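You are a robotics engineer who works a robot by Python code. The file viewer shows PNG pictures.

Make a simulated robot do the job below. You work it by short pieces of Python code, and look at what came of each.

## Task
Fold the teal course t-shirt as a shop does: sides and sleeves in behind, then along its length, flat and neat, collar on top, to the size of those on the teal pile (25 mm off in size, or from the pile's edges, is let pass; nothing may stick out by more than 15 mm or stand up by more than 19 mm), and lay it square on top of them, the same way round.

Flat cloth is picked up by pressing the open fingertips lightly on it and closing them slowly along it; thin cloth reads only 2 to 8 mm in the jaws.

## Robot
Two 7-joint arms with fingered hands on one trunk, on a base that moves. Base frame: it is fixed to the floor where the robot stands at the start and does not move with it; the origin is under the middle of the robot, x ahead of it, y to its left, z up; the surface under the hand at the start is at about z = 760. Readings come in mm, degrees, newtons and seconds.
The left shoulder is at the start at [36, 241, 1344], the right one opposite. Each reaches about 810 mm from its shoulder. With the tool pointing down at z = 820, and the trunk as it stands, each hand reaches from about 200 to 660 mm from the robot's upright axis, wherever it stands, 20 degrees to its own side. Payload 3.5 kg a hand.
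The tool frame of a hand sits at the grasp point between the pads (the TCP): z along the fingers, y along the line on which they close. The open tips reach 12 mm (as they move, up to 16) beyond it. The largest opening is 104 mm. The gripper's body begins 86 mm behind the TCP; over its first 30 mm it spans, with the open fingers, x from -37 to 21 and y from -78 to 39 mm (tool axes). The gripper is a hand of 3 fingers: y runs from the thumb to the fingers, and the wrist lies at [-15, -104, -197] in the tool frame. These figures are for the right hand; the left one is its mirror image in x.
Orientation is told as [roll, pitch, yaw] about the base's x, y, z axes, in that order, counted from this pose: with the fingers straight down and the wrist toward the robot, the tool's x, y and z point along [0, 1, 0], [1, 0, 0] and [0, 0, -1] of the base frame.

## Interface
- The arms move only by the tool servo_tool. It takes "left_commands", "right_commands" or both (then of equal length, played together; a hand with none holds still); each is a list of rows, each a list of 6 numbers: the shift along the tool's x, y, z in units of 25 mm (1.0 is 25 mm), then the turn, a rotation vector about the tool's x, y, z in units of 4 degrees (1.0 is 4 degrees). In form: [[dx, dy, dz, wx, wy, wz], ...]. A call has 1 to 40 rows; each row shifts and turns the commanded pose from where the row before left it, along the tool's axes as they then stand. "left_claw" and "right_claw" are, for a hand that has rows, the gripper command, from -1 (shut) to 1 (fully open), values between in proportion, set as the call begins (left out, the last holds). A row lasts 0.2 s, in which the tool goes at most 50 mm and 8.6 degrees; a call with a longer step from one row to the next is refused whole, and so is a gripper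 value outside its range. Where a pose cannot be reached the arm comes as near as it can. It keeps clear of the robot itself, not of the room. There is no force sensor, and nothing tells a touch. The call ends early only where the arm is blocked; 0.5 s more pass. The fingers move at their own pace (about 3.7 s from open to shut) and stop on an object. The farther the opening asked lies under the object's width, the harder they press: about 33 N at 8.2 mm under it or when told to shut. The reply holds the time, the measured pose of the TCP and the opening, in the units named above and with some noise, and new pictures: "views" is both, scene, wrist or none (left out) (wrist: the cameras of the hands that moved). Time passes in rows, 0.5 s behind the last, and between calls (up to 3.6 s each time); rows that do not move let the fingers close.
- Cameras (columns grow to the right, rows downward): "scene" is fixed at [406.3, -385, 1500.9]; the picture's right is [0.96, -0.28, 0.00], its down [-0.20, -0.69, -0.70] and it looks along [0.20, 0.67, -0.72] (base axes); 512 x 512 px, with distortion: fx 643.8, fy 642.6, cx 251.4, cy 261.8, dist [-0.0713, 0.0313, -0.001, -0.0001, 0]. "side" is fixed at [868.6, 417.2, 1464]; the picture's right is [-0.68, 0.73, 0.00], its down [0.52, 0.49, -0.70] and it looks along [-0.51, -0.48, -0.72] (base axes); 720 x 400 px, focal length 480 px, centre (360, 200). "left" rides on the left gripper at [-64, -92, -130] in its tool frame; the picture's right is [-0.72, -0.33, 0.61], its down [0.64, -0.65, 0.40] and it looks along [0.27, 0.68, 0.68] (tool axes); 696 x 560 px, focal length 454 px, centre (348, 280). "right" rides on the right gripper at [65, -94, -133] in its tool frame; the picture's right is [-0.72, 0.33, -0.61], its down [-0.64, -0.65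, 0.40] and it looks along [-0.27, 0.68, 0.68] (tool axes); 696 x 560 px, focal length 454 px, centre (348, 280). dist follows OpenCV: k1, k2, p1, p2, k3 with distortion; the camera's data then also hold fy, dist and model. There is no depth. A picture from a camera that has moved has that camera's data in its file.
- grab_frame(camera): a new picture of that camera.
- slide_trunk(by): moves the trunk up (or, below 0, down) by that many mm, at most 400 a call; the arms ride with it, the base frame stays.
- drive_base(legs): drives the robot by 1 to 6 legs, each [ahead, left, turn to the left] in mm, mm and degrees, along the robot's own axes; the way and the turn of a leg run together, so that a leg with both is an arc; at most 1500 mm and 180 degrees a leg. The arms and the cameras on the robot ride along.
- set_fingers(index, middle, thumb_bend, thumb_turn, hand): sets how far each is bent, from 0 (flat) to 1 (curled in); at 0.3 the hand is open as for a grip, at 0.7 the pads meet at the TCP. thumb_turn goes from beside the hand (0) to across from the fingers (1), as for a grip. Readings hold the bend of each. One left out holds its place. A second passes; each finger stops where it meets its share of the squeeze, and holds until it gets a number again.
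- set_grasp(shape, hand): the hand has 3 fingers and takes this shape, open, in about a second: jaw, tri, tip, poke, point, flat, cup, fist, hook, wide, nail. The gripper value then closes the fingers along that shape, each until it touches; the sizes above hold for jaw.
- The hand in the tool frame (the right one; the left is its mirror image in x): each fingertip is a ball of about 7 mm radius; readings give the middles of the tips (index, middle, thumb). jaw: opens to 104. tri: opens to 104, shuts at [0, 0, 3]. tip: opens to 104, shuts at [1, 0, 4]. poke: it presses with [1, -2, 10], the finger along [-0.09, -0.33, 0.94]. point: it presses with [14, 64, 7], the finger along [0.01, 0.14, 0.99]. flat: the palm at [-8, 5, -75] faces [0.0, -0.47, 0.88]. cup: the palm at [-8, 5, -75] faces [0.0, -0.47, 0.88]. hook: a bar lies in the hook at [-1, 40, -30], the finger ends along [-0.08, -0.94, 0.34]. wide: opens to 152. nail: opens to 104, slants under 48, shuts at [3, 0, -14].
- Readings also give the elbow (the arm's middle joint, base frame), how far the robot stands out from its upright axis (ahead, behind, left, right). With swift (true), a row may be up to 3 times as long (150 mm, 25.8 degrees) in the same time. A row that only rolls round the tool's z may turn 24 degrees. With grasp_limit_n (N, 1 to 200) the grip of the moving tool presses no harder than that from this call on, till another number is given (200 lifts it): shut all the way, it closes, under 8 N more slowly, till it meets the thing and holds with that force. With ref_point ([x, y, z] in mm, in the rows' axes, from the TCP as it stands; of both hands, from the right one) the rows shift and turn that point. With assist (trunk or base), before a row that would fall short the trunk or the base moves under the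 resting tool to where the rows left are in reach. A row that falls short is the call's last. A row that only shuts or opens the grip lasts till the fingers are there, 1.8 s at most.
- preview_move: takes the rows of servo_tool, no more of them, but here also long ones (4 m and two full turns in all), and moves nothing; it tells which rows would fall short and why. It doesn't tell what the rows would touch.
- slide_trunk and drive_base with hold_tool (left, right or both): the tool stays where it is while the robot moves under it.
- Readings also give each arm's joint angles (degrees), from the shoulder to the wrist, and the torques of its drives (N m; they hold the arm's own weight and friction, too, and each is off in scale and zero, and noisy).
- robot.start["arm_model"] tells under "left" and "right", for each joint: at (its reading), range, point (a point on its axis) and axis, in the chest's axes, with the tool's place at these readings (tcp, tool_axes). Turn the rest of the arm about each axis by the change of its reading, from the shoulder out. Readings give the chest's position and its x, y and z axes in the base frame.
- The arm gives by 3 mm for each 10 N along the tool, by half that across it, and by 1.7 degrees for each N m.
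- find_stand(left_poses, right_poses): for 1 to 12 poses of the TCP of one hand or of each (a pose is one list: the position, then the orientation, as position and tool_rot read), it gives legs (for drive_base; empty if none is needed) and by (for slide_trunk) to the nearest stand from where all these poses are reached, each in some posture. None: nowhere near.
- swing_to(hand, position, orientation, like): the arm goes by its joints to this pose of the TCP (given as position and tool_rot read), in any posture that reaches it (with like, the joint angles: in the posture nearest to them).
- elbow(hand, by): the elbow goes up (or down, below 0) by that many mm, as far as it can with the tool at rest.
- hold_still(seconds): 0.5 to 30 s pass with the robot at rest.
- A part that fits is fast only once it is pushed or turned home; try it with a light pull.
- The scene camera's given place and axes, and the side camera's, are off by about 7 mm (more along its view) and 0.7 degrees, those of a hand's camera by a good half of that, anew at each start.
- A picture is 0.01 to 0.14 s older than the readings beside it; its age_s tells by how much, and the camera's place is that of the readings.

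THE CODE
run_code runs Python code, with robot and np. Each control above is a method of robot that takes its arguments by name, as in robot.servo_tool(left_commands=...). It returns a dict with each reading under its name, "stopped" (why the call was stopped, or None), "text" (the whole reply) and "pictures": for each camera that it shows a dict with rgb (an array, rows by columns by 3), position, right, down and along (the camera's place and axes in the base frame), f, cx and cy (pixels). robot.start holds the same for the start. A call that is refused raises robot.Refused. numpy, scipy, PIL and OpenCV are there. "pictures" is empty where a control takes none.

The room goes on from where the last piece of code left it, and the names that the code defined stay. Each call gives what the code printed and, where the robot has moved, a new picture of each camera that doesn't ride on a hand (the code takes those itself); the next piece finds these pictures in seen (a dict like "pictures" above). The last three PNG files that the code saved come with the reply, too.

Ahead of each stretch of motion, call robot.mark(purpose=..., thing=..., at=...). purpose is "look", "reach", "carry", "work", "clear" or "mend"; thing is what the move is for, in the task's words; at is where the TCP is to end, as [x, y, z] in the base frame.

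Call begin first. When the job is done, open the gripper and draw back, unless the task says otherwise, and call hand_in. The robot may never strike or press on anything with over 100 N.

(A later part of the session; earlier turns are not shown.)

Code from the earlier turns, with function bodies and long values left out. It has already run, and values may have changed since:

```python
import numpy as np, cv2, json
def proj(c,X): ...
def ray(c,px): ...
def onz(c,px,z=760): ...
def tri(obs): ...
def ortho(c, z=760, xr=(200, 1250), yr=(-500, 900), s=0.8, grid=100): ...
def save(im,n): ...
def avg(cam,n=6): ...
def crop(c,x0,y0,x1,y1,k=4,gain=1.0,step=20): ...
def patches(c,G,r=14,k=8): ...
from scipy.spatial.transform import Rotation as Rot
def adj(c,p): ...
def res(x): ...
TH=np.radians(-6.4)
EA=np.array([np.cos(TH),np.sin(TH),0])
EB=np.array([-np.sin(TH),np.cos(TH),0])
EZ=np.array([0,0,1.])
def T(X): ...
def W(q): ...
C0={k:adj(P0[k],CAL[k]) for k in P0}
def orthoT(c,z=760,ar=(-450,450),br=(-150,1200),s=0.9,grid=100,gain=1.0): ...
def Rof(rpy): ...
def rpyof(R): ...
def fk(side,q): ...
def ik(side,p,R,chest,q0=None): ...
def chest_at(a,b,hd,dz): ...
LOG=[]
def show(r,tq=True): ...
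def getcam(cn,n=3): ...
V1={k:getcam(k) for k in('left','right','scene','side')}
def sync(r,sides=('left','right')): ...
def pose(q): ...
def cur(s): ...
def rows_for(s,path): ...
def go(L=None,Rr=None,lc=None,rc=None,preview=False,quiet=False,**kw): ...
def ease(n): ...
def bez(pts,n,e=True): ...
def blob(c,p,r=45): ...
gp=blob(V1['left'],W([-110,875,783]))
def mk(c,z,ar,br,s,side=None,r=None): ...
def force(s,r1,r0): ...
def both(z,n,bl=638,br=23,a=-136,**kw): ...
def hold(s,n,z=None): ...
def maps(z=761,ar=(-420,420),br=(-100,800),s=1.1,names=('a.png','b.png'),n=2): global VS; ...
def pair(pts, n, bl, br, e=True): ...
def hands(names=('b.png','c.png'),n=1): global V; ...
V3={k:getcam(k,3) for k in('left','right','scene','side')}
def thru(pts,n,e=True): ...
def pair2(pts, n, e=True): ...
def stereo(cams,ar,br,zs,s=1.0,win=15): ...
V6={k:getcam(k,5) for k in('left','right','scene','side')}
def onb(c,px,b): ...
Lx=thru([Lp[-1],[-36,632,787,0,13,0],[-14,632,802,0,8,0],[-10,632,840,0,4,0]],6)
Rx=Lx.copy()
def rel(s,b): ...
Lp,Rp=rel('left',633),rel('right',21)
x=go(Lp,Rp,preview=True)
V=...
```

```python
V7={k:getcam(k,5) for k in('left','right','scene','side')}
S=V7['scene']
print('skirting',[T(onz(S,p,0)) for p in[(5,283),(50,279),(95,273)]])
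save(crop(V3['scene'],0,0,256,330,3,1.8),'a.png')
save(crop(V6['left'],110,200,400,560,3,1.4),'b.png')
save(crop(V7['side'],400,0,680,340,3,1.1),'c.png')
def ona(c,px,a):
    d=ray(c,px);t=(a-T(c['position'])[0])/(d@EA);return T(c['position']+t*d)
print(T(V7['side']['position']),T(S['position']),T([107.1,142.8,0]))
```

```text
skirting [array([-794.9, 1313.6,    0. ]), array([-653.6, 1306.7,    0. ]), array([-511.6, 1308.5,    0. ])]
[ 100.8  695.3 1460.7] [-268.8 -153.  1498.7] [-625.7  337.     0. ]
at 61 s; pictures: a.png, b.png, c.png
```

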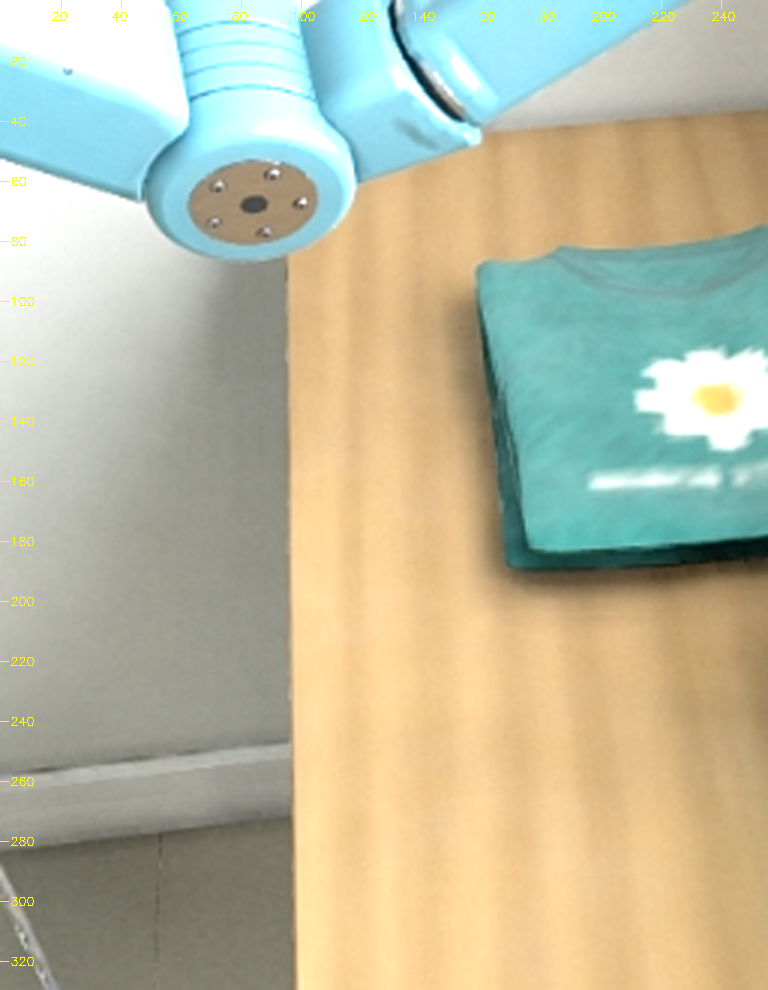

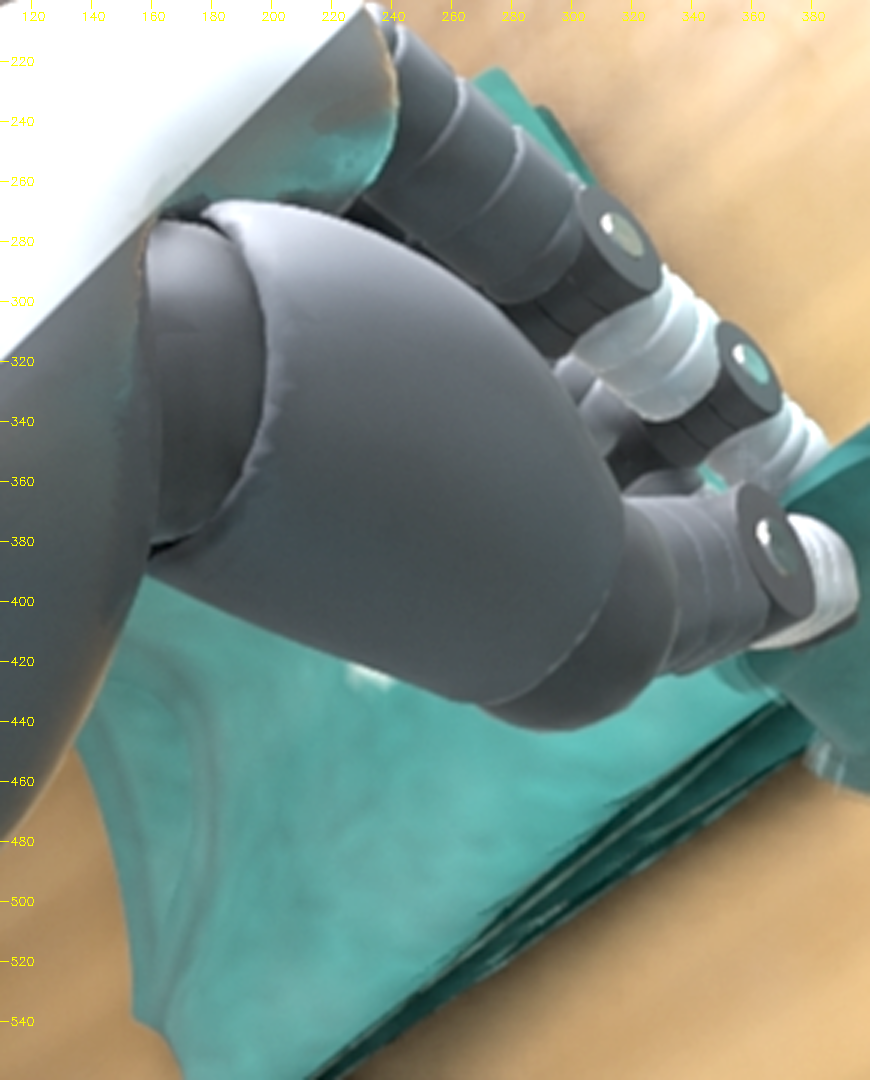

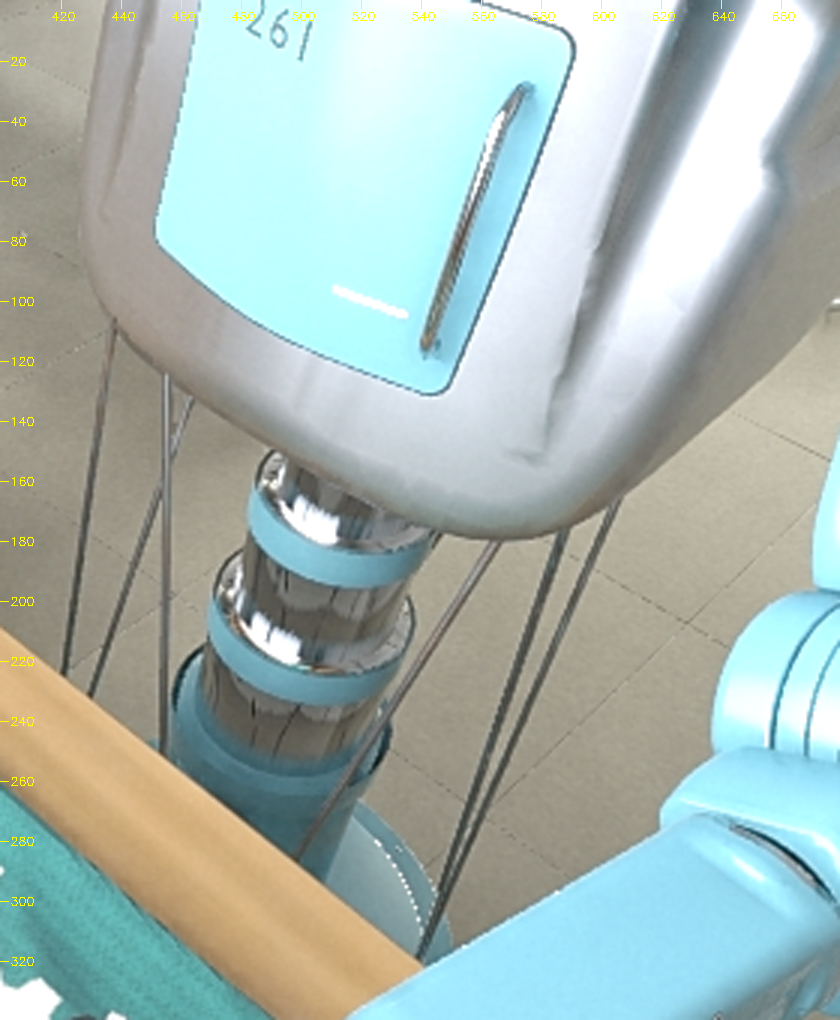

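```python
S=V7['scene'];L0=C0['left'];L6=V6['left']
for n,ob in [('colN',[(S,(186.5,81.5)),(L0,(130,537.5)),(L6,(154,538))]),('colF',[(S,(254.5,74.3)),(L0,(134,449)),(L6,(135,447))]),('far fold corner',[(S,(324.5,167)),(L6,(275,222)),(V3['left'],(427.5,481))]),('far low',[(S,(316,177)),(L6,(291,234)),(V3['left'],(448,500))]),('gear',[(S,(238.5,132.5)),(V1['left'],gp[0])])]:
    X,e=tri(ob);print(n,T(X),e)
Sd=V7['side']
print('panel bottom',onb(Sd,(490,116),337),'panel top',onb(Sd,(535,0),337),'torso bottom',onb(Sd,(492,148),337))
# front cables meet at the base: intersection in picture
def isect(p1,p2,p3,p4):
    a=np.cross(np.r_[p1,1],np.r_[p2,1]);b=np.cross(np.r_[p3,1],np.r_[p4,1]);x=np.cross(a,b);return x[:2]/x[2]
x=isect((455,125),(454,250),(565,180),(500,286));print(x,onb(Sd,x,337))
print('cable top',onb(Sd,(455,125),337-110),onb(Sd,(565,180),337+110))
for l in LOG[:2]: print(l['chest position'],l['chest axes'],l['robot x, y, heading'])
print(LOG[-1]['chest position'],LOG[-1]['stands out'])
```

```text
colN [-189.  1079.2  781.8] [array([-0.3,  0.5]), array([ 0.1, -0.1]), array([-1.2, -0.2])]
colF [ -42.9 1105.7  763.8] [array([-3.2,  2.8]), array([2.5, 4.7]), array([-10.1,  -8.7])]
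far fold corner [ 25.3 736.4 784.8] [array([-0. ,  0.3]), array([-1. , -0.1]), array([0.7, 0.3])]
far low [ 10.5 734.7 765.4] [array([-0.1,  0.2]), array([-1.1,  0.2]), array([ 1.2, -0.3])]
gear [-110.7  866.2  786.7] [array([-0.1,  0.4]), array([-0.7, -0.2])]
panel bottom [-489.9  337.   979.9] panel top [-535.7  337.  1161.8] torso bottom [-522.1  337.   893. ]
[453.1 362.5] [-627.5  337.  -128. ]
cable top [-550.   227.   867.8] [-621.9  447.   830. ]
[121.2, 140.7, 1345.1] [[0.9922, -0.1164, -0.0436], [0.1165, 0.9932, -0.0005], [0.0433, -0.0046, 0.9991]] [106.9, 142.4, -6.9]
[133.2, 138.9, 1275.1] [[0.9901, -0.1163, -0.0783], [0.1167, 0.9932, 0.0001], [0.0778, -0.0092, 0.9969]] [107.1, 142.8, -6.9]
[133.6, 139.0, 1275.3] [690.0, 240.0, 420.0, 430.0]
at 61 s; pictures: none, as the robot has not moved
```

```python
def chest2(a,b,hd,dz):
    Rz=Rot.from_euler('z',-6.4+hd,degrees=True).as_matrix();tl=max(0,2.5-dz*0.0286)
    return W([a,b,0])+Rz@np.array([max(0,15.6-0.155*dz),0,1345.1+dz]),Rz@Rot.from_euler('y',tl,degrees=True).as_matrix()
def wrist(side,q):
    p,R=pose(np.array(q,float));return p+R@np.array([-15 if side=='right' else 15,-104,-197.])
def reach(side,q,ch):
    sh=ch[0]+ch[1]@np.array([20,240.5 if side=='left' else -240.5,0]);return np.linalg.norm(wrist(side,q)-sh)
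l=LOG[-3];print([ (s,reach(s,np.r_[T(l[s+'_position']),0,l[s+'_tool_rot'][1],0],(np.array(l['chest position']),np.array(l['chest axes']).T)),l[s+'_joint angles'][3]) for s in('left','right')])
import itertools
def lay(af,an,pts):
    return pts
res_=[]
for name,(far,yf,near,yn) in {'Lfar-90,Rnear+90':('left',-90,'right',90),'Rfar+90,Lnear-90':('right',90,'left',-90),'Rfar+90,Lnear+90':('right',90,'left',90),'Lfar+90,Rnear+90':('left',90,'right',90)}.items():
  for ar in(-626,-600):
    best=(1e9,)
    for br,hd,dz in itertools.product(range(600,1000,20),range(-40,50,5),range(-140,101,20)):
        ch=chest2(ar,br,hd,dz);m=0
        for b,z in((1120,1160),(765,815)):
            m=max(m,reach(far,[-8,b,z,0,0,yf],ch),reach(near,[-215,b,z,0,0,yn],ch))
        if m<best[0]:best=(round(m),br,hd,dz)
    print(name,ar,best)
```

```text
[('left', np.float64(564.2227613985257), 40.8), ('right', np.float64(568.759276997282), 36.9)]
Lfar-90,Rnear+90 -626 (587, 980, -30, -140)
Lfar-90,Rnear+90 -600 (566, 980, -30, -140)
Rfar+90,Lnear-90 -626 (587, 840, 35, -140)
Rfar+90,Lnear-90 -600 (564, 840, 35, -140)
Rfar+90,Lnear+90 -626 (621, 720, 45, -140)
Rfar+90,Lnear+90 -600 (602, 720, 45, -140)
Lfar+90,Rnear+90 -626 (629, 940, -40, -120)
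Lfar+90,Rnear+90 -600 (609, 920, -35, -140)
at 61 s; pictures: none, as the robot has not moved
```

```python
def hp(a,b,z,yaw,tau,roll=0):
    # tau>0: fingers lean toward +b ; roll>0: fingers lean toward +a
    R=Rot.from_euler('x',tau,degrees=True).as_matrix()@Rot.from_euler('y',-roll,degrees=True).as_matrix()@Rof([0,0,yaw])
    return np.r_[a,b,z,rpyof(R)]
print(pose(hp(0,0,0,90,30))[1][:,2]@np.array([EA,EB,EZ]).T,pose(hp(0,0,0,90,0,30))[1][:,2]@np.array([EA,EB,EZ]).T)
def shoulder(side,ch): return ch[0]+ch[1]@np.array([20,240.5 if side=='left' else -240.5,0])
grid=list(itertools.product(range(500,1000,20),range(-40,80,5),range(-240,101,20)))
for ar in(-626,-605):
  CH=[chest2(ar,*g) for g in grid];SH={s:np.array([shoulder(s,c) for c in CH]) for s in('left','right')}
  for name,(far,yf,near,yn) in {'Lfar-90,Rnear+90':('left',-90,'right',90),'Rfar+90,Lnear-90':('right',90,'left',-90),'Rfar+90,Lnear+90':('right',90,'left',90)}.items():
    for tt,tb in((20,10),(35,10),(50,10),(50,25)):
        m=0
        for b,z,tau in((1120,1160,tt),(765,815,tb)):
            m=np.maximum(m,np.maximum(np.linalg.norm(SH[far]-wrist(far,hp(-8,b,z,yf,tau)),axis=1),np.linalg.norm(SH[near]-wrist(near,hp(-215,b,z,yn,tau)),axis=1)))
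        i=m.argmin();print(ar,name,tt,tb,round(m[i]),grid[i])
```

```text
[-0.   0.5 -0.9] [ 0.5 -0.  -0.9]
-626 Lfar-90,Rnear+90 20 10 565 (980, -30, -220)
-626 Lfar-90,Rnear+90 35 10 549 (920, -25, -240)
-626 Lfar-90,Rnear+90 50 10 536 (940, -30, -240)
-626 Lfar-90,Rnear+90 50 25 551 (900, -30, -220)
-626 Rfar+90,Lnear-90 20 10 563 (860, 30, -240)
-626 Rfar+90,Lnear-90 35 10 549 (860, 25, -220)
-626 Rfar+90,Lnear-90 50 10 538 (840, 25, -220)
-626 Rfar+90,Lnear-90 50 25 551 (820, 25, -240)
-626 Rfar+90,Lnear+90 20 10 600 (660, 50, -240)
-626 Rfar+90,Lnear+90 35 10 584 (660, 45, -240)
-626 Rfar+90,Lnear+90 50 10 576 (640, 45, -240)
-626 Rfar+90,Lnear+90 50 25 591 (640, 40, -240)
-605 Lfar-90,Rnear+90 20 10 547 (980, -30, -220)
-605 Lfar-90,Rnear+90 35 10 531 (960, -30, -240)
-605 Lfar-90,Rnear+90 50 10 517 (940, -30, -240)
-605 Lfar-90,Rnear+90 50 25 533 (900, -30, -220)
-605 Rfar+90,Lnear-90 20 10 546 (860, 30, -220)
-605 Rfar+90,Lnear-90 35 10 531 (860, 25, -220)
-605 Rfar+90,Lnear-90 50 10 520 (840, 25, -220)
-605 Rfar+90,Lnear-90 50 25 533 (780, 30, -240)
-605 Rfar+90,Lnear+90 20 10 582 (640, 55, -240)
-605 Rfar+90,Lnear+90 35 10 568 (660, 45, -240)
-605 Rfar+90,Lnear+90 50 10 557 (640, 45, -240)
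-605 Rfar+90,Lnear+90 50 25 576 (620, 45, -240)
at 61 s; pictures: none, as the robot has not moved
```

```python
def ikq(side,q6,ch,q0=None):
    p,R=pose(np.array(q6,float));return ik(side,p,R,ch,q0)
qL=np.array(LOG[-1]['left_joint angles']);qR=np.array(LOG[-1]['right_joint angles'])
def trial(ar,br,hd,dzs,pts):
    ql,qr=np.array([20,50,-40,80,-40,-60,0.]),np.array([40,10,-40,50,60,-50,-60.])
    for (b,z,tl,tr),dz in zip(pts,dzs):
        ch=chest2(ar,br,hd,dz)
        ql,el,eL=ikq('left',hp(-215,b,z,-90,tl),ch,ql);qr,er,eR=ikq('right',hp(-8,b,z,90,tr),ch,qr)
        print((b,z,dz),'L',ql.round(),round(el),T(eL).round(),'R',qr.round(),round(er),T(eR).round())
pts=[(765,812,10,15),(940,985,15,25),(1120,1160,20,40)]
for st in[(-605,860,25,[-150]*3),(-605,820,30,[-130]*3),(-605,780,40,[-130]*3),(-605,800,35,[-130,-130,20])]:
    print(st);trial(*st,pts)
```

```text
(-605, 860, 25, [-150, -150, -150])
(765, 812, -150) L [ 66. -23. -90.  58.  76. -60. -37.] 13 [-384. 1069. 1058.] R [ 30.  42. -11.  70.  93. -75. -77.] 0 [-262.  538.  993.]
(940, 985, -150) L [ 88.   0. -78.  85.  92. -82. -32.] 0 [-371. 1206. 1155.] R [ 49.  31. -18.  83.  86. -74. -47.] 0 [-209.  617. 1016.]
(1120, 1160, -150) L [ 111.   17.  -74.   76.  112. -102.  -49.] 0 [-422. 1281. 1271.] R [ 74.   9. -23.  64.  81. -65. -40.] 0 [-174.  754. 1103.]
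(-605, 820, 30, [-130, -130, -130])
(765, 812, -130) L [ 63. -23. -90.  55.  76. -60. -45.] 13 [-411. 1043. 1069.] R [ 24.  41.  -8.  72.  92. -70. -76.] 0 [-255.  518. 1003.]
(940, 985, -130) L [ 86.  -1. -79.  80.  92. -83. -41.] 0 [-404. 1178. 1164.] R [ 45.  31. -16.  84.  83. -71. -47.] 0 [-202.  603. 1025.]
(1120, 1160, -130) L [ 108.   14.  -76.   67.  110. -102.  -60.] 0 [-446. 1240. 1283.] R [ 71.  10. -21.  64.  77. -62. -40.] 0 [-171.  743. 1111.]
(-605, 780, 40, [-130, -130, -130])
(765, 812, -130) L [ 62. -23. -90.  58.  76. -60. -53.] 29 [-456. 1030. 1062.] R [  8.  43.   7.  81.  90. -68. -71.] 0 [-246.  496.  995.]
(940, 985, -130) L [ 87. -10. -79.  66.  94. -85. -55.] 0 [-444. 1124. 1171.] R [ 35.  35.  -4.  92.  79. -70. -41.] 0 [-187.  592. 1010.]
(1120, 1160, -130) L [ 111.   -4.  -78.   40.  109. -106.  -79.] 0 [-466. 1149. 1294.] R [ 66.  16. -13.  72.  70. -64. -34.] 0 [-155.  744. 1091.]
(-605, 800, 35, [-130, -130, 20])
(765, 812, -130) L [ 63. -23. -90.  57.  76. -60. -49.] 21 [-433. 1038. 1065.] R [ 16.  43.  -1.  77.  92. -69. -73.] 0 [-250.  505. 1000.]
(940, 985, -130) L [ 86.  -5. -79.  74.  93. -84. -48.] 0 [-425. 1153. 1167.] R [ 40.  34. -11.  88.  81. -70. -44.] 0 [-193.  595. 1018.]
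(1120, 1160, 20) L [ 89.   7. -80.  59.  99. -92. -73.] 0 [-474. 1198. 1353.] R [ 55.   9. -15.  51.  81. -55. -64.] 0 [-208.  737. 1209.]
at 61 s; pictures: none, as the robot has not moved
```

```python
def trial2(seq):
    ql,qr=np.array([50,0,-70,80,70,-60,-30.]),np.array([30,30,-10,70,80,-70,-70.])
    for (af,an,b,z,tl,tr),st in seq:
        ch=chest2(*st)
        ql,el,eL=ikq('left',hp(an,b,z,-90,tl),ch,ql);qr,er,eR=ikq('right',hp(af,b,z,90,tr),ch,qr)
        print((b,z),st,'L',ql.round(),round(el),T(eL).round(),'R',qr.round(),round(er),T(eR).round())
for hd,b1,b2,b3 in((25,290,820,720),(30,270,800,700),(35,250,780,680)):
    S1=(-628,b1,hd,-110);S2=(-628,b2,hd,-10);S3=(-628,b3,hd,-130)
    trial2([((-50,-260,330,776,0,0),S1),((-50,-260,470,910,5,10),S1),((-50,-260,600,1060,15,30),S1),
        ((-7,-217,1120,1160,15,30),S2),((-7,-217,950,995,15,25),S2),((-7,-217,950,995,15,25),S3),((-7,-217,765,812,12,20),S3),((-7,-217,735,850,5,15),S3)]);print()
```

```text
(330, 776) (-628, 290, 25, -110) L [ 50.  -1. -75.  66.  75. -62. -61.] 0 [-471.  591. 1024.] R [ 40.  21. -24.  60.  62. -68. -63.] 0 [-273.   84. 1011.]
(470, 910) (-628, 290, 25, -110) L [ 64.  19. -68.  89.  85. -79. -53.] 0 [-481.  704. 1088.] R [ 52.  11. -26.  63.  61. -71. -49.] 0 [-247.  154. 1048.]
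(600, 1060) (-628, 290, 25, -110) L [ 86.  30. -67.  89.  99. -96. -56.] 0 [-489.  761. 1196.] R [ 67.  -2. -22.  51.  68. -62. -50.] 0 [-236.  228. 1111.]
(1120, 1160) (-628, 820, 25, -10) L [ 88.  20. -73.  70. 101. -94. -64.] 0 [-464. 1248. 1319.] R [ 82.  -6. -15.  11.  76. -58. -75.] 7 [-238.  779. 1305.]
(950, 995) (-628, 820, 25, -10) L [ 73.   2. -84.  69.  87. -74. -52.] 0 [-431. 1160. 1234.] R [  71.    8.  -11.    2.   81.  -69. -100.] 12 [-217.  707. 1247.]
(950, 995) (-628, 720, 25, -130) L [ 87.  17. -77.  81.  97. -86. -52.] 0 [-440. 1143. 1173.] R [ 65.   6. -17.  50.  69. -69. -57.] 0 [-222.  621. 1078.]
(765, 812) (-628, 720, 25, -130) L [ 69.  -9. -89.  61.  83. -65. -50.] 0 [-411. 1005. 1079.] R [ 44.  20.  -9.  50.  78. -72. -82.] 0 [-257.  519. 1004.]
(735, 850) (-628, 720, 25, -130) L [ 70.  -8. -85.  64.  86. -64. -49.] 0 [-408. 1008. 1085.] R [ 42.  26. -11.  62.  76. -77. -71.] 0 [-256.  490. 1008.]

(330, 776) (-628, 270, 30, -110) L [ 51.  -5. -75.  60.  77. -65. -67.] 0 [-486.  565. 1031.] R [ 35.  24. -21.  66.  62. -67. -59.] 0 [-265.   69. 1004.]
(470, 910) (-628, 270, 30, -110) L [ 66.  14. -69.  82.  87. -81. -60.] 0 [-497.  677. 1092.] R [ 50.  14. -23.  68.  60. -71. -46.] 0 [-237.  145. 1039.]
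(600, 1060) (-628, 270, 30, -110) L [ 88.  23. -68.  80.  99. -97. -62.] 0 [-503.  730. 1203.] R [ 64.   2. -20.  56.  66. -62. -46.] 0 [-226.  222. 1100.]
(1120, 1160) (-628, 800, 30, -10) L [ 90.  12. -74.  58. 101. -95. -73.] 0 [-475. 1210. 1328.] R [ 81.  -2. -13.  13.  75. -59. -73.] 0 [-224.  776. 1301.]
(950, 995) (-628, 800, 30, -10) L [ 74.  -3. -84.  61.  89. -75. -60.] 0 [-448. 1131. 1240.] R [ 46.  16. -11.  50.  77. -67. -74.] 0 [-244.  652. 1143.]
(950, 995) (-628, 700, 30, -130) L [ 89.  11. -78.  72.  99. -87. -59.] 0 [-456. 1113. 1180.] R [ 61.  10. -17.  57.  69. -68. -53.] 0 [-211.  611. 1065.]
(765, 812) (-628, 700, 30, -130) L [ 70. -13. -90.  54.  86. -65. -57.] 0 [-429.  979. 1085.] R [ 38.  24.  -7.  57.  79. -71. -78.] 0 [-253.  503.  992.]
(735, 850) (-628, 700, 30, -130) L [ 71. -13. -86.  58.  90. -65. -56.] 0 [-427.  985. 1091.] R [ 37.  29.  -8.  68.  77. -75. -67.] 0 [-249.  474. 1000.]

(330, 776) (-628, 250, 35, -110) L [ 53. -10. -75.  53.  79. -67. -74.] 0 [-497.  536. 1039.] R [ 31.  28. -18.  70.  62. -66. -56.] 0 [-256.   56. 1000.]
(470, 910) (-628, 250, 35, -110) L [ 67.   8. -69.  74.  88. -83. -66.] 0 [-510.  646. 1099.] R [ 47.  18. -21.  72.  59. -70. -42.] 0 [-227.  136. 1032.]
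(600, 1060) (-628, 250, 35, -110) L [ 90.  16. -70.  69.  99. -98. -70.] 0 [-513.  695. 1212.] R [ 62.   6. -18.  61.  64. -62. -43.] 0 [-216.  217. 1090.]
(1120, 1160) (-628, 780, 35, -10) L [ 92.   2. -76.  42. 101. -97. -83.] 0 [-479. 1159. 1339.] R [ 72.   4. -14.  32.  71. -60. -62.] 0 [-212.  760. 1255.]
(950, 995) (-628, 780, 35, -10) L [ 75.  -9. -85.  52.  92. -76. -68.] 0 [-463. 1096. 1246.] R [ 42.  20.  -8.  57.  77. -66. -70.] 0 [-238.  639. 1131.]
(950, 995) (-628, 680, 35, -130) L [ 90.   4. -79.  62. 100. -88. -67.] 0 [-470. 1077. 1187.] R [ 58.  14. -14.  62.  67. -68. -49.] 0 [-202.  604. 1054.]
(765, 812) (-628, 680, 35, -130) L [ 70. -19. -90.  46.  89. -67. -65.] 0 [-446.  948. 1091.] R [ 33.  26.  -2.  63.  78. -70. -75.] 0 [-249.  491.  983.]
(735, 850) (-628, 680, 35, -130) L [ 72. -18. -87.  51.  93. -67. -63.] 0 [-444.  956. 1098.] R [ 31.  32.  -3.  73.  76. -74. -64.] 0 [-243.  462.  993.]
at 61 s; pictures: none, as the robot has not moved
```

```python
def emu(side,q,st):
    l=LOG[-1];cn=(np.array(l['chest position']),Rot.from_matrix(np.array(l['chest axes']).T).as_matrix());ct=chest2(*st)
    p,R=pose(np.array(q,float));M=cn[1]@ct[1].T
    p2=cn[0]+M@(p-ct[0]);R2=M@R
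    return np.r_[T(p2),rpyof(Rot.from_rotvec([0,0,-TH]).as_matrix()@R2)]
def emutest(seq):
    L=[emu('left',hp(an,b,z,-90,tl),st) for (af,an,b,z,tl,tr),st in seq];R=[emu('right',hp(af,b,z,90,tr),st) for (af,an,b,z,tl,tr),st in seq]
    x=robot.preview_move(left_commands=rows_for('left',L)[0],right_commands=rows_for('right',R)[0]);print('\n'.join(l for l in x['text'].split('\n') if 'fingertips' not in l))
hd=32
for dz1 in(-70,-110):
    S1=(-628,270,hd,dz1);S2=(-628,795,hd,-10);S3=(-628,690,hd,-130)
    seq=[((-59,-250,342,850,0,0),S1),((-59,-250,342,772,0,0),S1),((-59,-250,372,772,0,0),S1),((-59,-250,480,900,5,10),S1),((-59,-250,590,1020,15,25),S1),
        ((-18,-210,1115,1140,15,25),S2),((-18,-210,1065,1075,15,25),S2),((-18,-210,950,978,15,25),S2),((-18,-210,950,978,15,25),S3),((-18,-210,850,895,15,25),S3),((-18,-210,757,812,12,20),S3),((-18,-210,730,835,8,18),S3),((-18,-210,725,880,5,15),S3)]
    emutest(seq)
trial2(seq)
```

```text
every row is in reach
every row is in reach
(342, 850) (-628, 270, 32, -110) L [ 58.  -5. -73.  68.  80. -72. -61.] 0 [-478.  585. 1058.] R [ 34.  30. -19.  82.  62. -76. -46.] 0 [-253.   55. 1012.]
(342, 772) (-628, 270, 32, -110) L [ 53.  -9. -76.  52.  81. -65. -74.] 0 [-483.  555. 1041.] R [ 32.  26. -20.  69.  61. -66. -57.] 0 [-266.   70.  999.]
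(372, 772) (-628, 270, 32, -110) L [ 54.  -6. -76.  53.  83. -66. -76.] 0 [-487.  574. 1043.] R [ 36.  22. -23.  65.  59. -65. -55.] 0 [-261.   94. 1001.]
(480, 900) (-628, 270, 32, -110) L [ 68.  10. -71.  74.  89. -80. -65.] 0 [-496.  669. 1100.] R [ 47.  16. -23.  71.  59. -69. -44.] 0 [-238.  147. 1029.]
(590, 1020) (-628, 270, 32, -110) L [ 85.  18. -72.  75.  97. -93. -66.] 0 [-500.  715. 1188.] R [ 59.   6. -22.  62.  62. -63. -43.] 0 [-227.  215. 1077.]
(1115, 1140) (-628, 795, 32, -10) L [ 89.   7. -75.  50. 100. -94. -77.] 0 [-472. 1186. 1322.] R [ 72.   2. -19.  33.  68. -61. -58.] 0 [-221.  763. 1251.]
(1065, 1075) (-628, 795, 32, -10) L [ 83.   5. -80.  56.  98. -86. -72.] 0 [-468. 1175. 1288.] R [ 59.   8. -18.  46.  71. -62. -60.] 0 [-227.  720. 1189.]
(950, 978) (-628, 795, 32, -10) L [ 73.  -8. -86.  52.  91. -73. -66.] 0 [-450. 1106. 1238.] R [ 42.  18. -11.  55.  78. -65. -72.] 0 [-250.  641. 1127.]
(950, 978) (-628, 690, 32, -130) L [ 88.   7. -80.  65.  99. -86. -65.] 0 [-459. 1092. 1177.] R [ 57.  12. -17.  61.  68. -67. -51.] 0 [-214.  601. 1047.]
(850, 895) (-628, 690, 32, -130) L [ 81.  -4. -86.  64.  92. -75. -58.] 0 [-438. 1036. 1134.] R [ 41.  21. -10.  69.  76. -68. -62.] 0 [-241.  528.  998.]
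(757, 812) (-628, 690, 32, -130) L [ 70. -18. -90.  46.  89. -66. -62.] 0 [-432.  952. 1091.] R [ 33.  27.  -6.  64.  80. -69. -74.] 0 [-259.  481.  983.]
(730, 835) (-628, 690, 32, -130) L [ 71. -19. -88.  48.  90. -66. -60.] 0 [-430.  949. 1096.] R [ 31.  31.  -5.  71.  81. -72. -69.] 0 [-259.  457.  988.]
(725, 880) (-628, 690, 32, -130) L [ 75. -16. -86.  55.  94. -67. -57.] 0 [-426.  968. 1113.] R [ 33.  35.  -7.  79.  79. -75. -59.] 0 [-248.  445. 1002.]
at 61 s; pictures: scene, side
```

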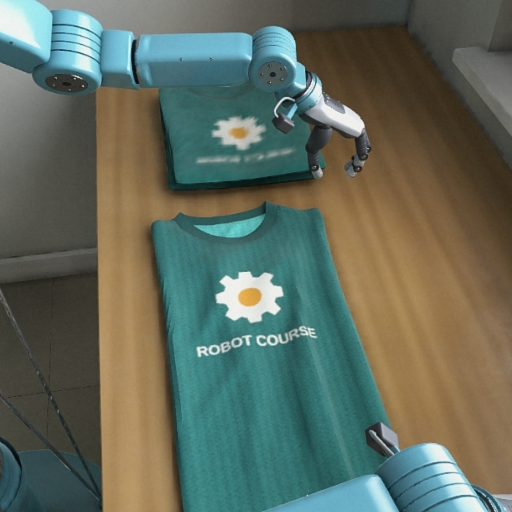

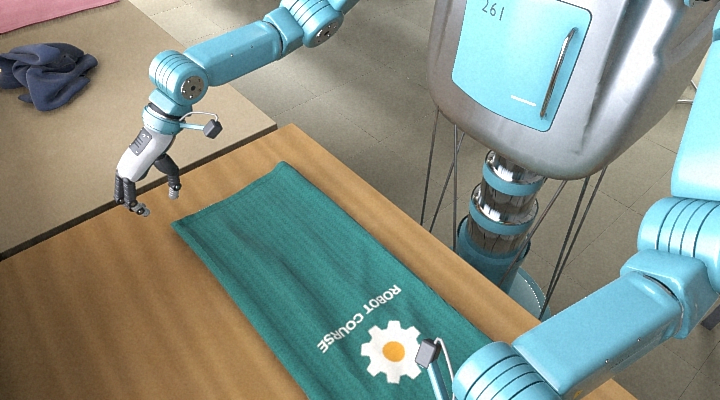

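```python
def leg_to(a,b,hd=None):
    l=LOG[-1];x,y,h=l['robot x, y, heading'];d=W([a,b,0])[:2]-[x,y]
    turn=0 if hd is None else (hd-6.4-h);m=np.radians(h+turn/2);k=np.sinc(turn/360)
    return [float((d[0]*np.cos(m)+d[1]*np.sin(m))/k),float((-d[0]*np.sin(m)+d[1]*np.cos(m))/k),float(turn)]
robot.mark(purpose='reach',thing='teal course t-shirt, cross fold line at half length',at=list(W([-58,342,773])))
lg=leg_to(-629,272,32);print(lg)
r=robot.drive_base(legs=[lg]);show(r);sync(r);print(cur('left'),cur('right'),T([*r['robot x, y, heading'][:2],0]))
Lp=bez([cur('left'),[-260,560,900,0,0,-30],[-251,342,880,0,0,-90],[-251,342,800,0,0,-90]],24)
Rp=bez([cur('right'),[0,335,880,0,0,65],[-58,342,870,0,0,90],[-58,342,800,0,0,90]],24)
print(np.abs(np.array(rows_for('left',Lp)[0])).max(0))
x=go(Lp,Rp,preview=True)
if 'every row' in x['text']:
    r8=go(Lp,Rp,66,66);hands()
```

```text
[-21.129490936066183, -62.44658988368675, 32.5]
t 63.3 stopped None base [93.0, 76.4, 25.9]
left T [-260.2  860.5  859.5] rot [0.0, 0.3, 26.2] gap 38.7 tips [[-5.6, 25.9, 4.1], [11.4, 27.3, 3.2], [0.4, -27.2, 1.9]]
   q [44.2, 23.5, -27.6, 61.1, 26.9, -55.7, 12.9] tq [13.29, 2.31, 2.7, 4.17, -0.12, 0.52, 0.05]
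right T [ 57.8 338.  859.3] rot [0.0, 0.1, 26.4] gap 39.9 tips [[5.5, 26.3, 3.7], [-10.6, 26.2, 3.9], [0.1, -27.1, 2.6]]
   q [41.3, 24.9, -24.6, 64.4, 27.6, -56.5, 10.5] tq [9.26, 3.56, 3.59, 6.1, 0.06, 0.57, 0.04]
[-260.2  860.5  859.5    0.     0.3   32.6] [ 57.8 338.  859.3  -0.    0.1  32.8] [-632.3  269.4    0. ]
[1.4 0.9 0.3 0.  0.  2. ]
every row is in reach
left fingertips at the last pose, as now bent (base frame): [[472.0, 81.0, 796.0], [488.0, 79.0, 796.0], [483.0, 133.0, 797.0]]
right fingertips at the last pose, as now bent (base frame): [[669.0, 111.0, 796.0], [686.0, 109.0, 796.0], [669.0, 58.0, 797.0]]
t 68.5 stopped None base [93.0, 76.3, 25.9]
left T [-250.8  341.9  799.5] rot [-0.1, 0.0, -96.1] gap 63.6 tips [[-6.2, 40.1, 3.9], [10.6, 39.9, 4.1], [-0.1, -40.9, 2.9]]
   q [53.5, -12.2, -78.7, 44.0, 85.4, -62.4, -78.4] tq [10.59, -5.14, 3.37, 3.75, 0.47, 0.13, 0.03]
right T [-57.7 342.5 800.5] rot [0.0, 0.0, 83.4] gap 62.9 tips [[6.0, 40.1, 3.5], [-11.0, 39.4, 4.6], [0.4, -41.1, 3.0]]
   q [35.1, 29.3, -30.5, 64.3, 69.4, -59.5, -57.0] tq [7.71, 4.35, 4.08, 5.08, 0.55, 0.25, 0.11]
left err [ 0.2 -0.1 -0.5]
right err [0.3 0.5 0.5]
at 69 s; pictures: scene, side, b.png, c.png
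```

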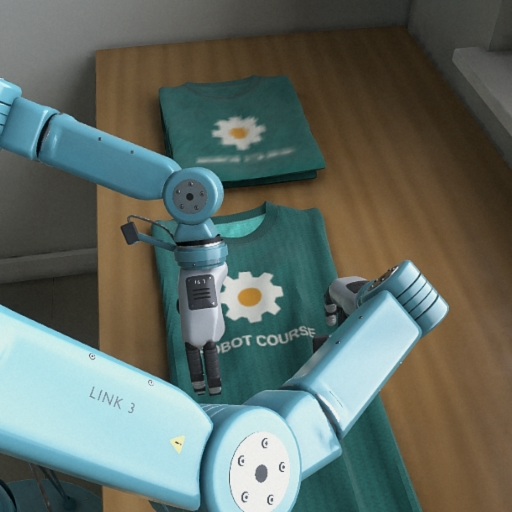

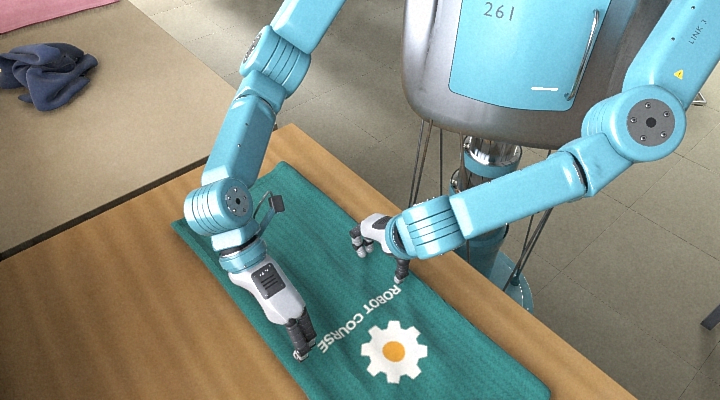

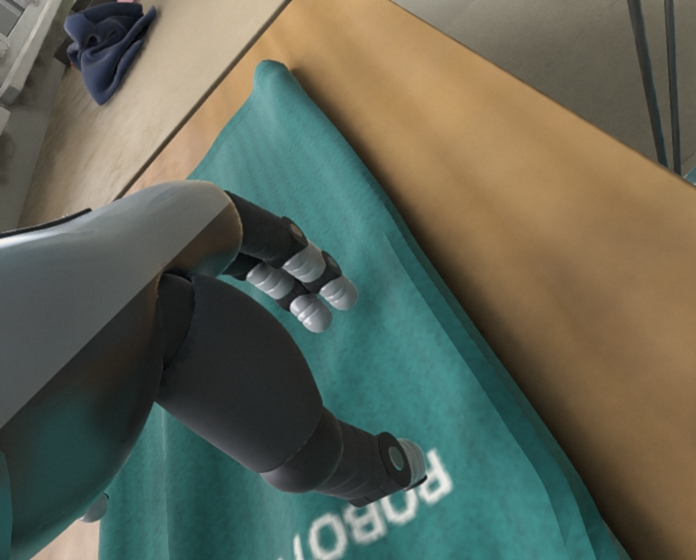

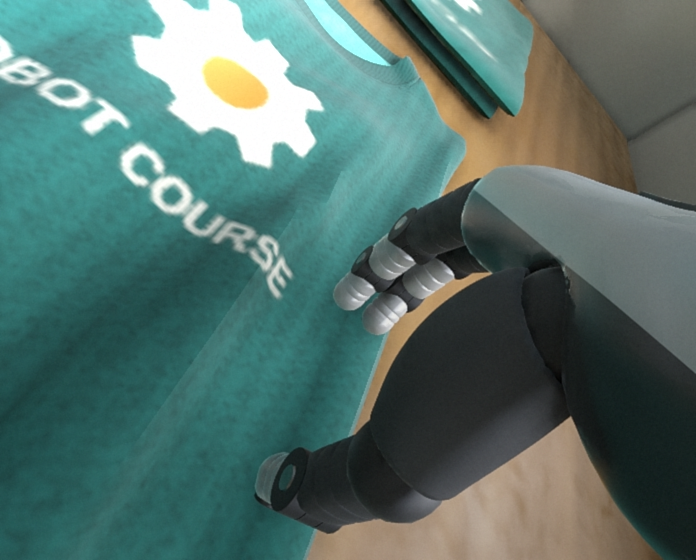

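```python
V8={k:getcam(k,4) for k in('left','right','scene','side')}
for n,ob in [('far collar tip',[('scene',(266,202)),('right',(408,57))]),('far shoulder',[('scene',(319,208)),('right',(465,143))]),('gear',[('scene',blob(V8['scene'],W([-160,470,771]))[0]),('side',blob(V8['side'],W([-160,470,771]))[0]),('right',blob(V8['right'],W([-160,470,771]))[0])]),('near hem corner',[('side',(282,161)),('left',(268,60))]),('E',[('side',(323,353)),('right',(282,297))]),('R',[('side',(394,285)),('left',(434,449))])]:
    X,e=tri([(V8[k],p) for k,p in ob]);print(n,T(X),e)
X,e=tri([(V7['side'],(172,221)),(V7['right'],(255,457))]);print('far hem corner',T(X),e)
save(crop(V8['right'],280,0,560,200,4,1.1),'a.png');save(crop(V8['scene'],140,180,340,260,6,1.4),'b.png')
```

```text
far collar tip [-97.9 668.5 776.5] [array([-1.6,  0.7]), array([3. , 1.6])]
far shoulder [-10.8 644.4 771.9] [array([-2. ,  0.1]), array([2.5, 2.7])]
gear [-162.3  467.5  772.2] [array([-1.7, -0.1]), array([ 0.9, -1.6]), array([6.3, 8.3])]
near hem corner [-276.6   -5.6  774.2] [array([ 0.2, -0.8]), array([0.2, 2.1])]
E [-79.4 392.9 753.7] [array([-0.7,  0.2]), array([-1. , -1.8])]
R [-248.   373.1  761.1] [array([-1.4, -1.6]), array([5.8, 7.7])]
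far hem corner [-18.7   1.8 773.2] [array([-0.2, -0.1]), array([-0.9,  0.3])]
at 69 s; pictures: a.png, b.png
```

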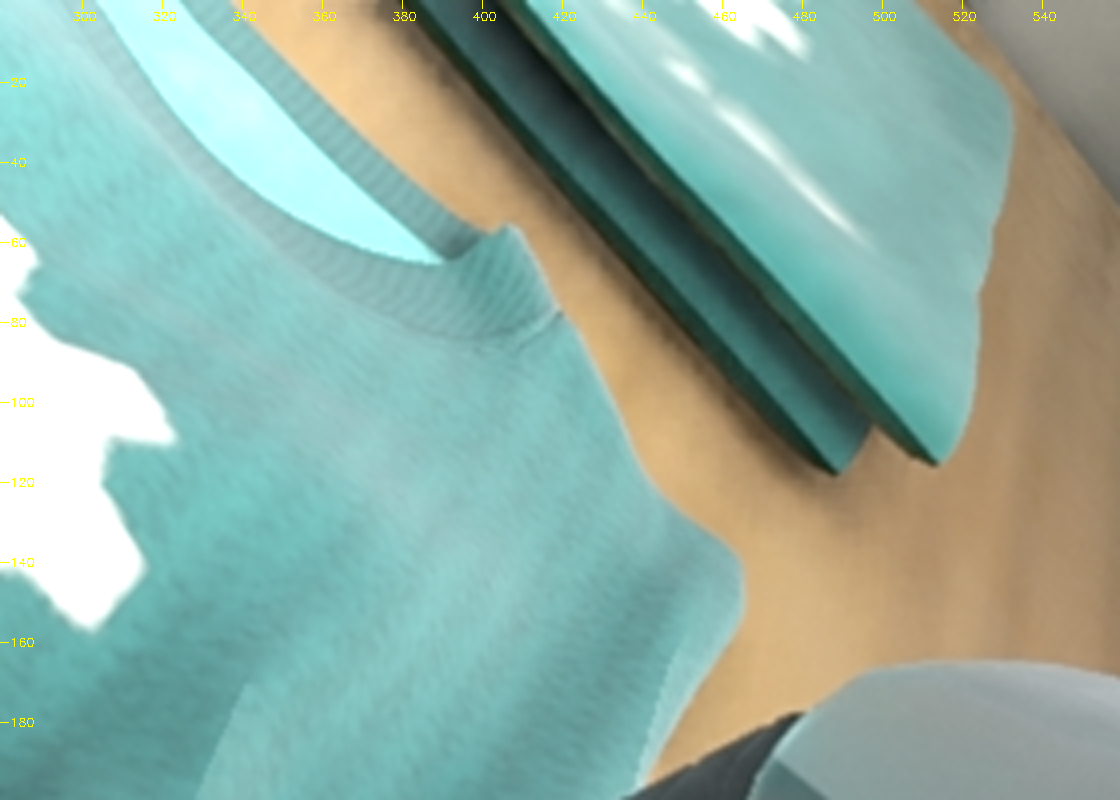

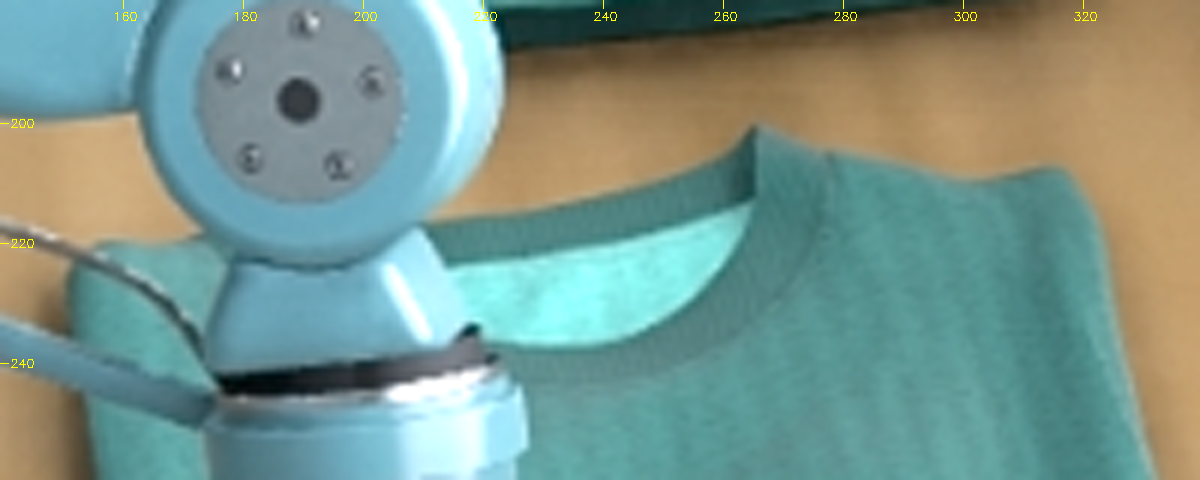

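```python
Lp=bez([cur('left'),[-252,338,771.5,0,0,-90]],4);Rp=bez([cur('right'),[-57,338,771.5,0,0,90]],4)
x=go(Lp,Rp,preview=True)
r9=go(Lp,Rp)
for s in('left','right'): print(s,force(s,r9,r8))
hands()
```

```text
every row is in reach
left fingertips at the last pose, as now bent (base frame): [[469.0, 63.0, 767.0], [485.0, 61.0, 767.0], [483.0, 143.0, 768.0]]
right fingertips at the last pose, as now bent (base frame): [[671.0, 121.0, 768.0], [688.0, 119.0, 768.0], [668.0, 40.0, 768.0]]
t 69.8 stopped None base [93.0, 76.3, 25.9]
left T [-251.3  337.7  774.4] rot [0.0, -0.3, -96.2] gap 64.1 tips [[-6.0, 38.9, 4.5], [10.5, 39.4, 2.3], [0.3, -42.0, 3.5]]
   q [52.9, -16.7, -81.2, 32.9, 90.4, -59.5, -86.2] tq [8.31, -4.46, 1.21, 2.42, -0.02, 0.27, 0.01]
right T [-56.4 339.2 774.8] rot [-0.1, -0.4, 83.4] gap 63.1 tips [[6.0, 40.1, 3.5], [-11.0, 39.4, 4.6], [0.4, -41.1, 3.0]]
   q [35.3, 27.1, -30.1, 57.4, 71.0, -56.9, -63.2] tq [6.38, 4.38, 2.64, 3.54, -0.28, 0.18, 0.0]
left err [ 0.7 -0.3  2.9]
right err [0.6 1.2 3.3]
left [-0.3  1.5  7.7]
right [-1.3 -0.   5.6]
at 70 s; pictures: scene, side, b.png, c.png
```

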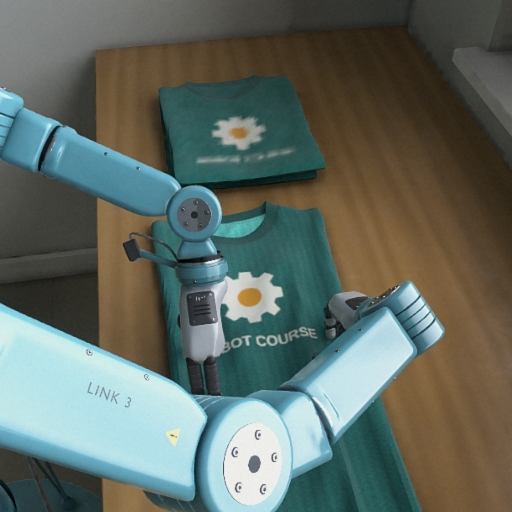

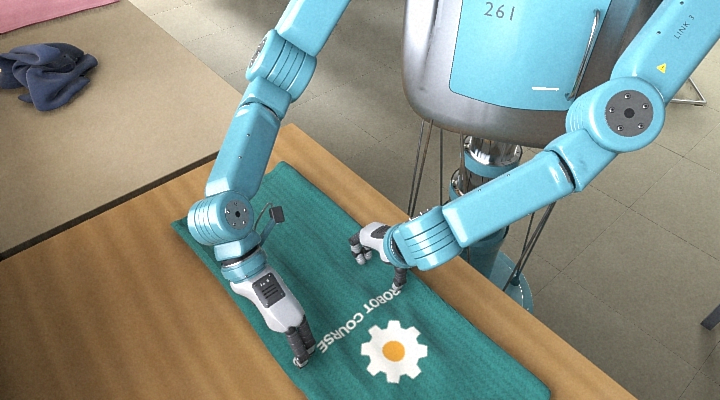

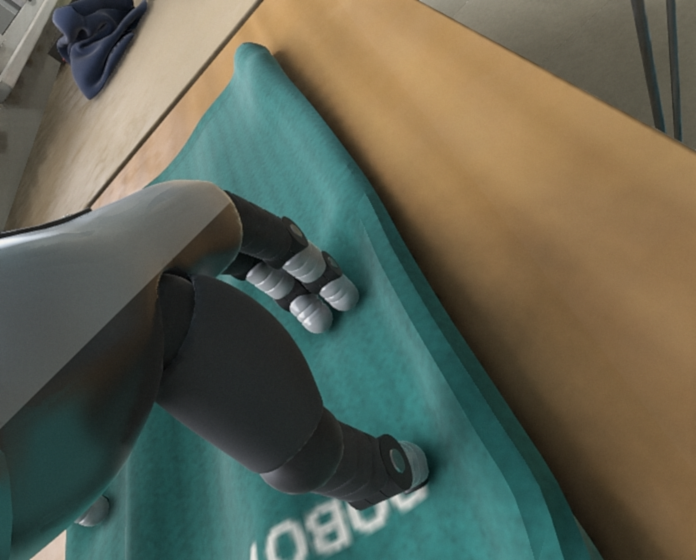

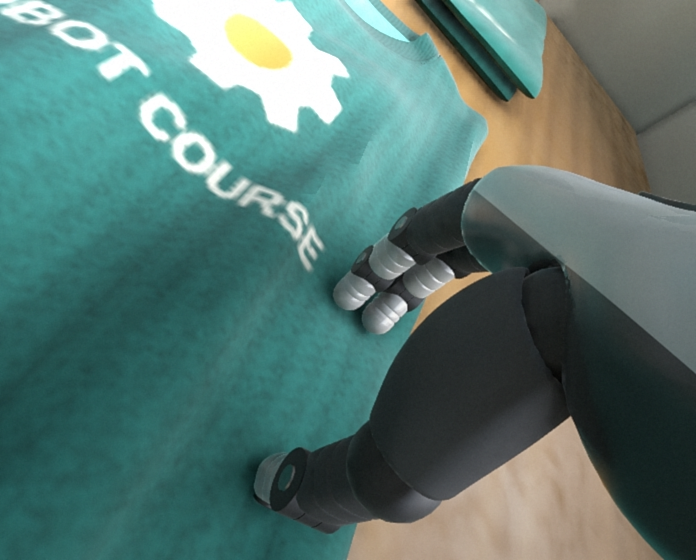

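```python
Lp=np.vstack([bez([cur('left'),[-252,362,771,0,0,-90]],10,False)]);Rp=bez([cur('right'),[-57,362,771,0,0,90]],10,False)
Lp=np.vstack([Lp,Lp[-1:],Lp[-1:]]);Rp=np.vstack([Rp,Rp[-1:],Rp[-1:]])
r10=go(Lp,Rp,0,0)
hands(n=2)
VS={k:getcam(k,3) for k in('scene','side')}
save(crop(VS['side'],200,160,520,400,4,1.2),'a.png')
```

```text
t 72.8 stopped None base [93.0, 76.3, 25.9]
left T [-250.8  359.4  775.8] rot [0.1, -0.3, -96.2] gap 5.3 tips [[-6.2, 10.8, 5.3], [10.2, 8.1, 4.8], [-0.1, -17.4, 4.6]]
   q [53.5, -13.8, -80.1, 34.9, 90.7, -60.8, -87.2] tq [7.83, -1.33, 0.19, 0.63, -0.85, 0.02, -0.01]
right T [-55.8 363.7 776. ] rot [-0.2, -0.2, 83.3] gap 4.9 tips [[5.9, 6.0, 5.0], [-11.2, 7.8, 4.1], [-0.7, -20.1, 4.2]]
   q [38.2, 23.8, -31.3, 53.8, 69.2, -56.3, -62.3] tq [6.01, 3.38, 1.66, 2.39, -0.37, -0.06, -0.02]
left err [ 1.2 -2.6  4.8]
right err [1.2 1.7 5. ]
at 74 s; pictures: scene, side, b.png, c.png, a.png
```

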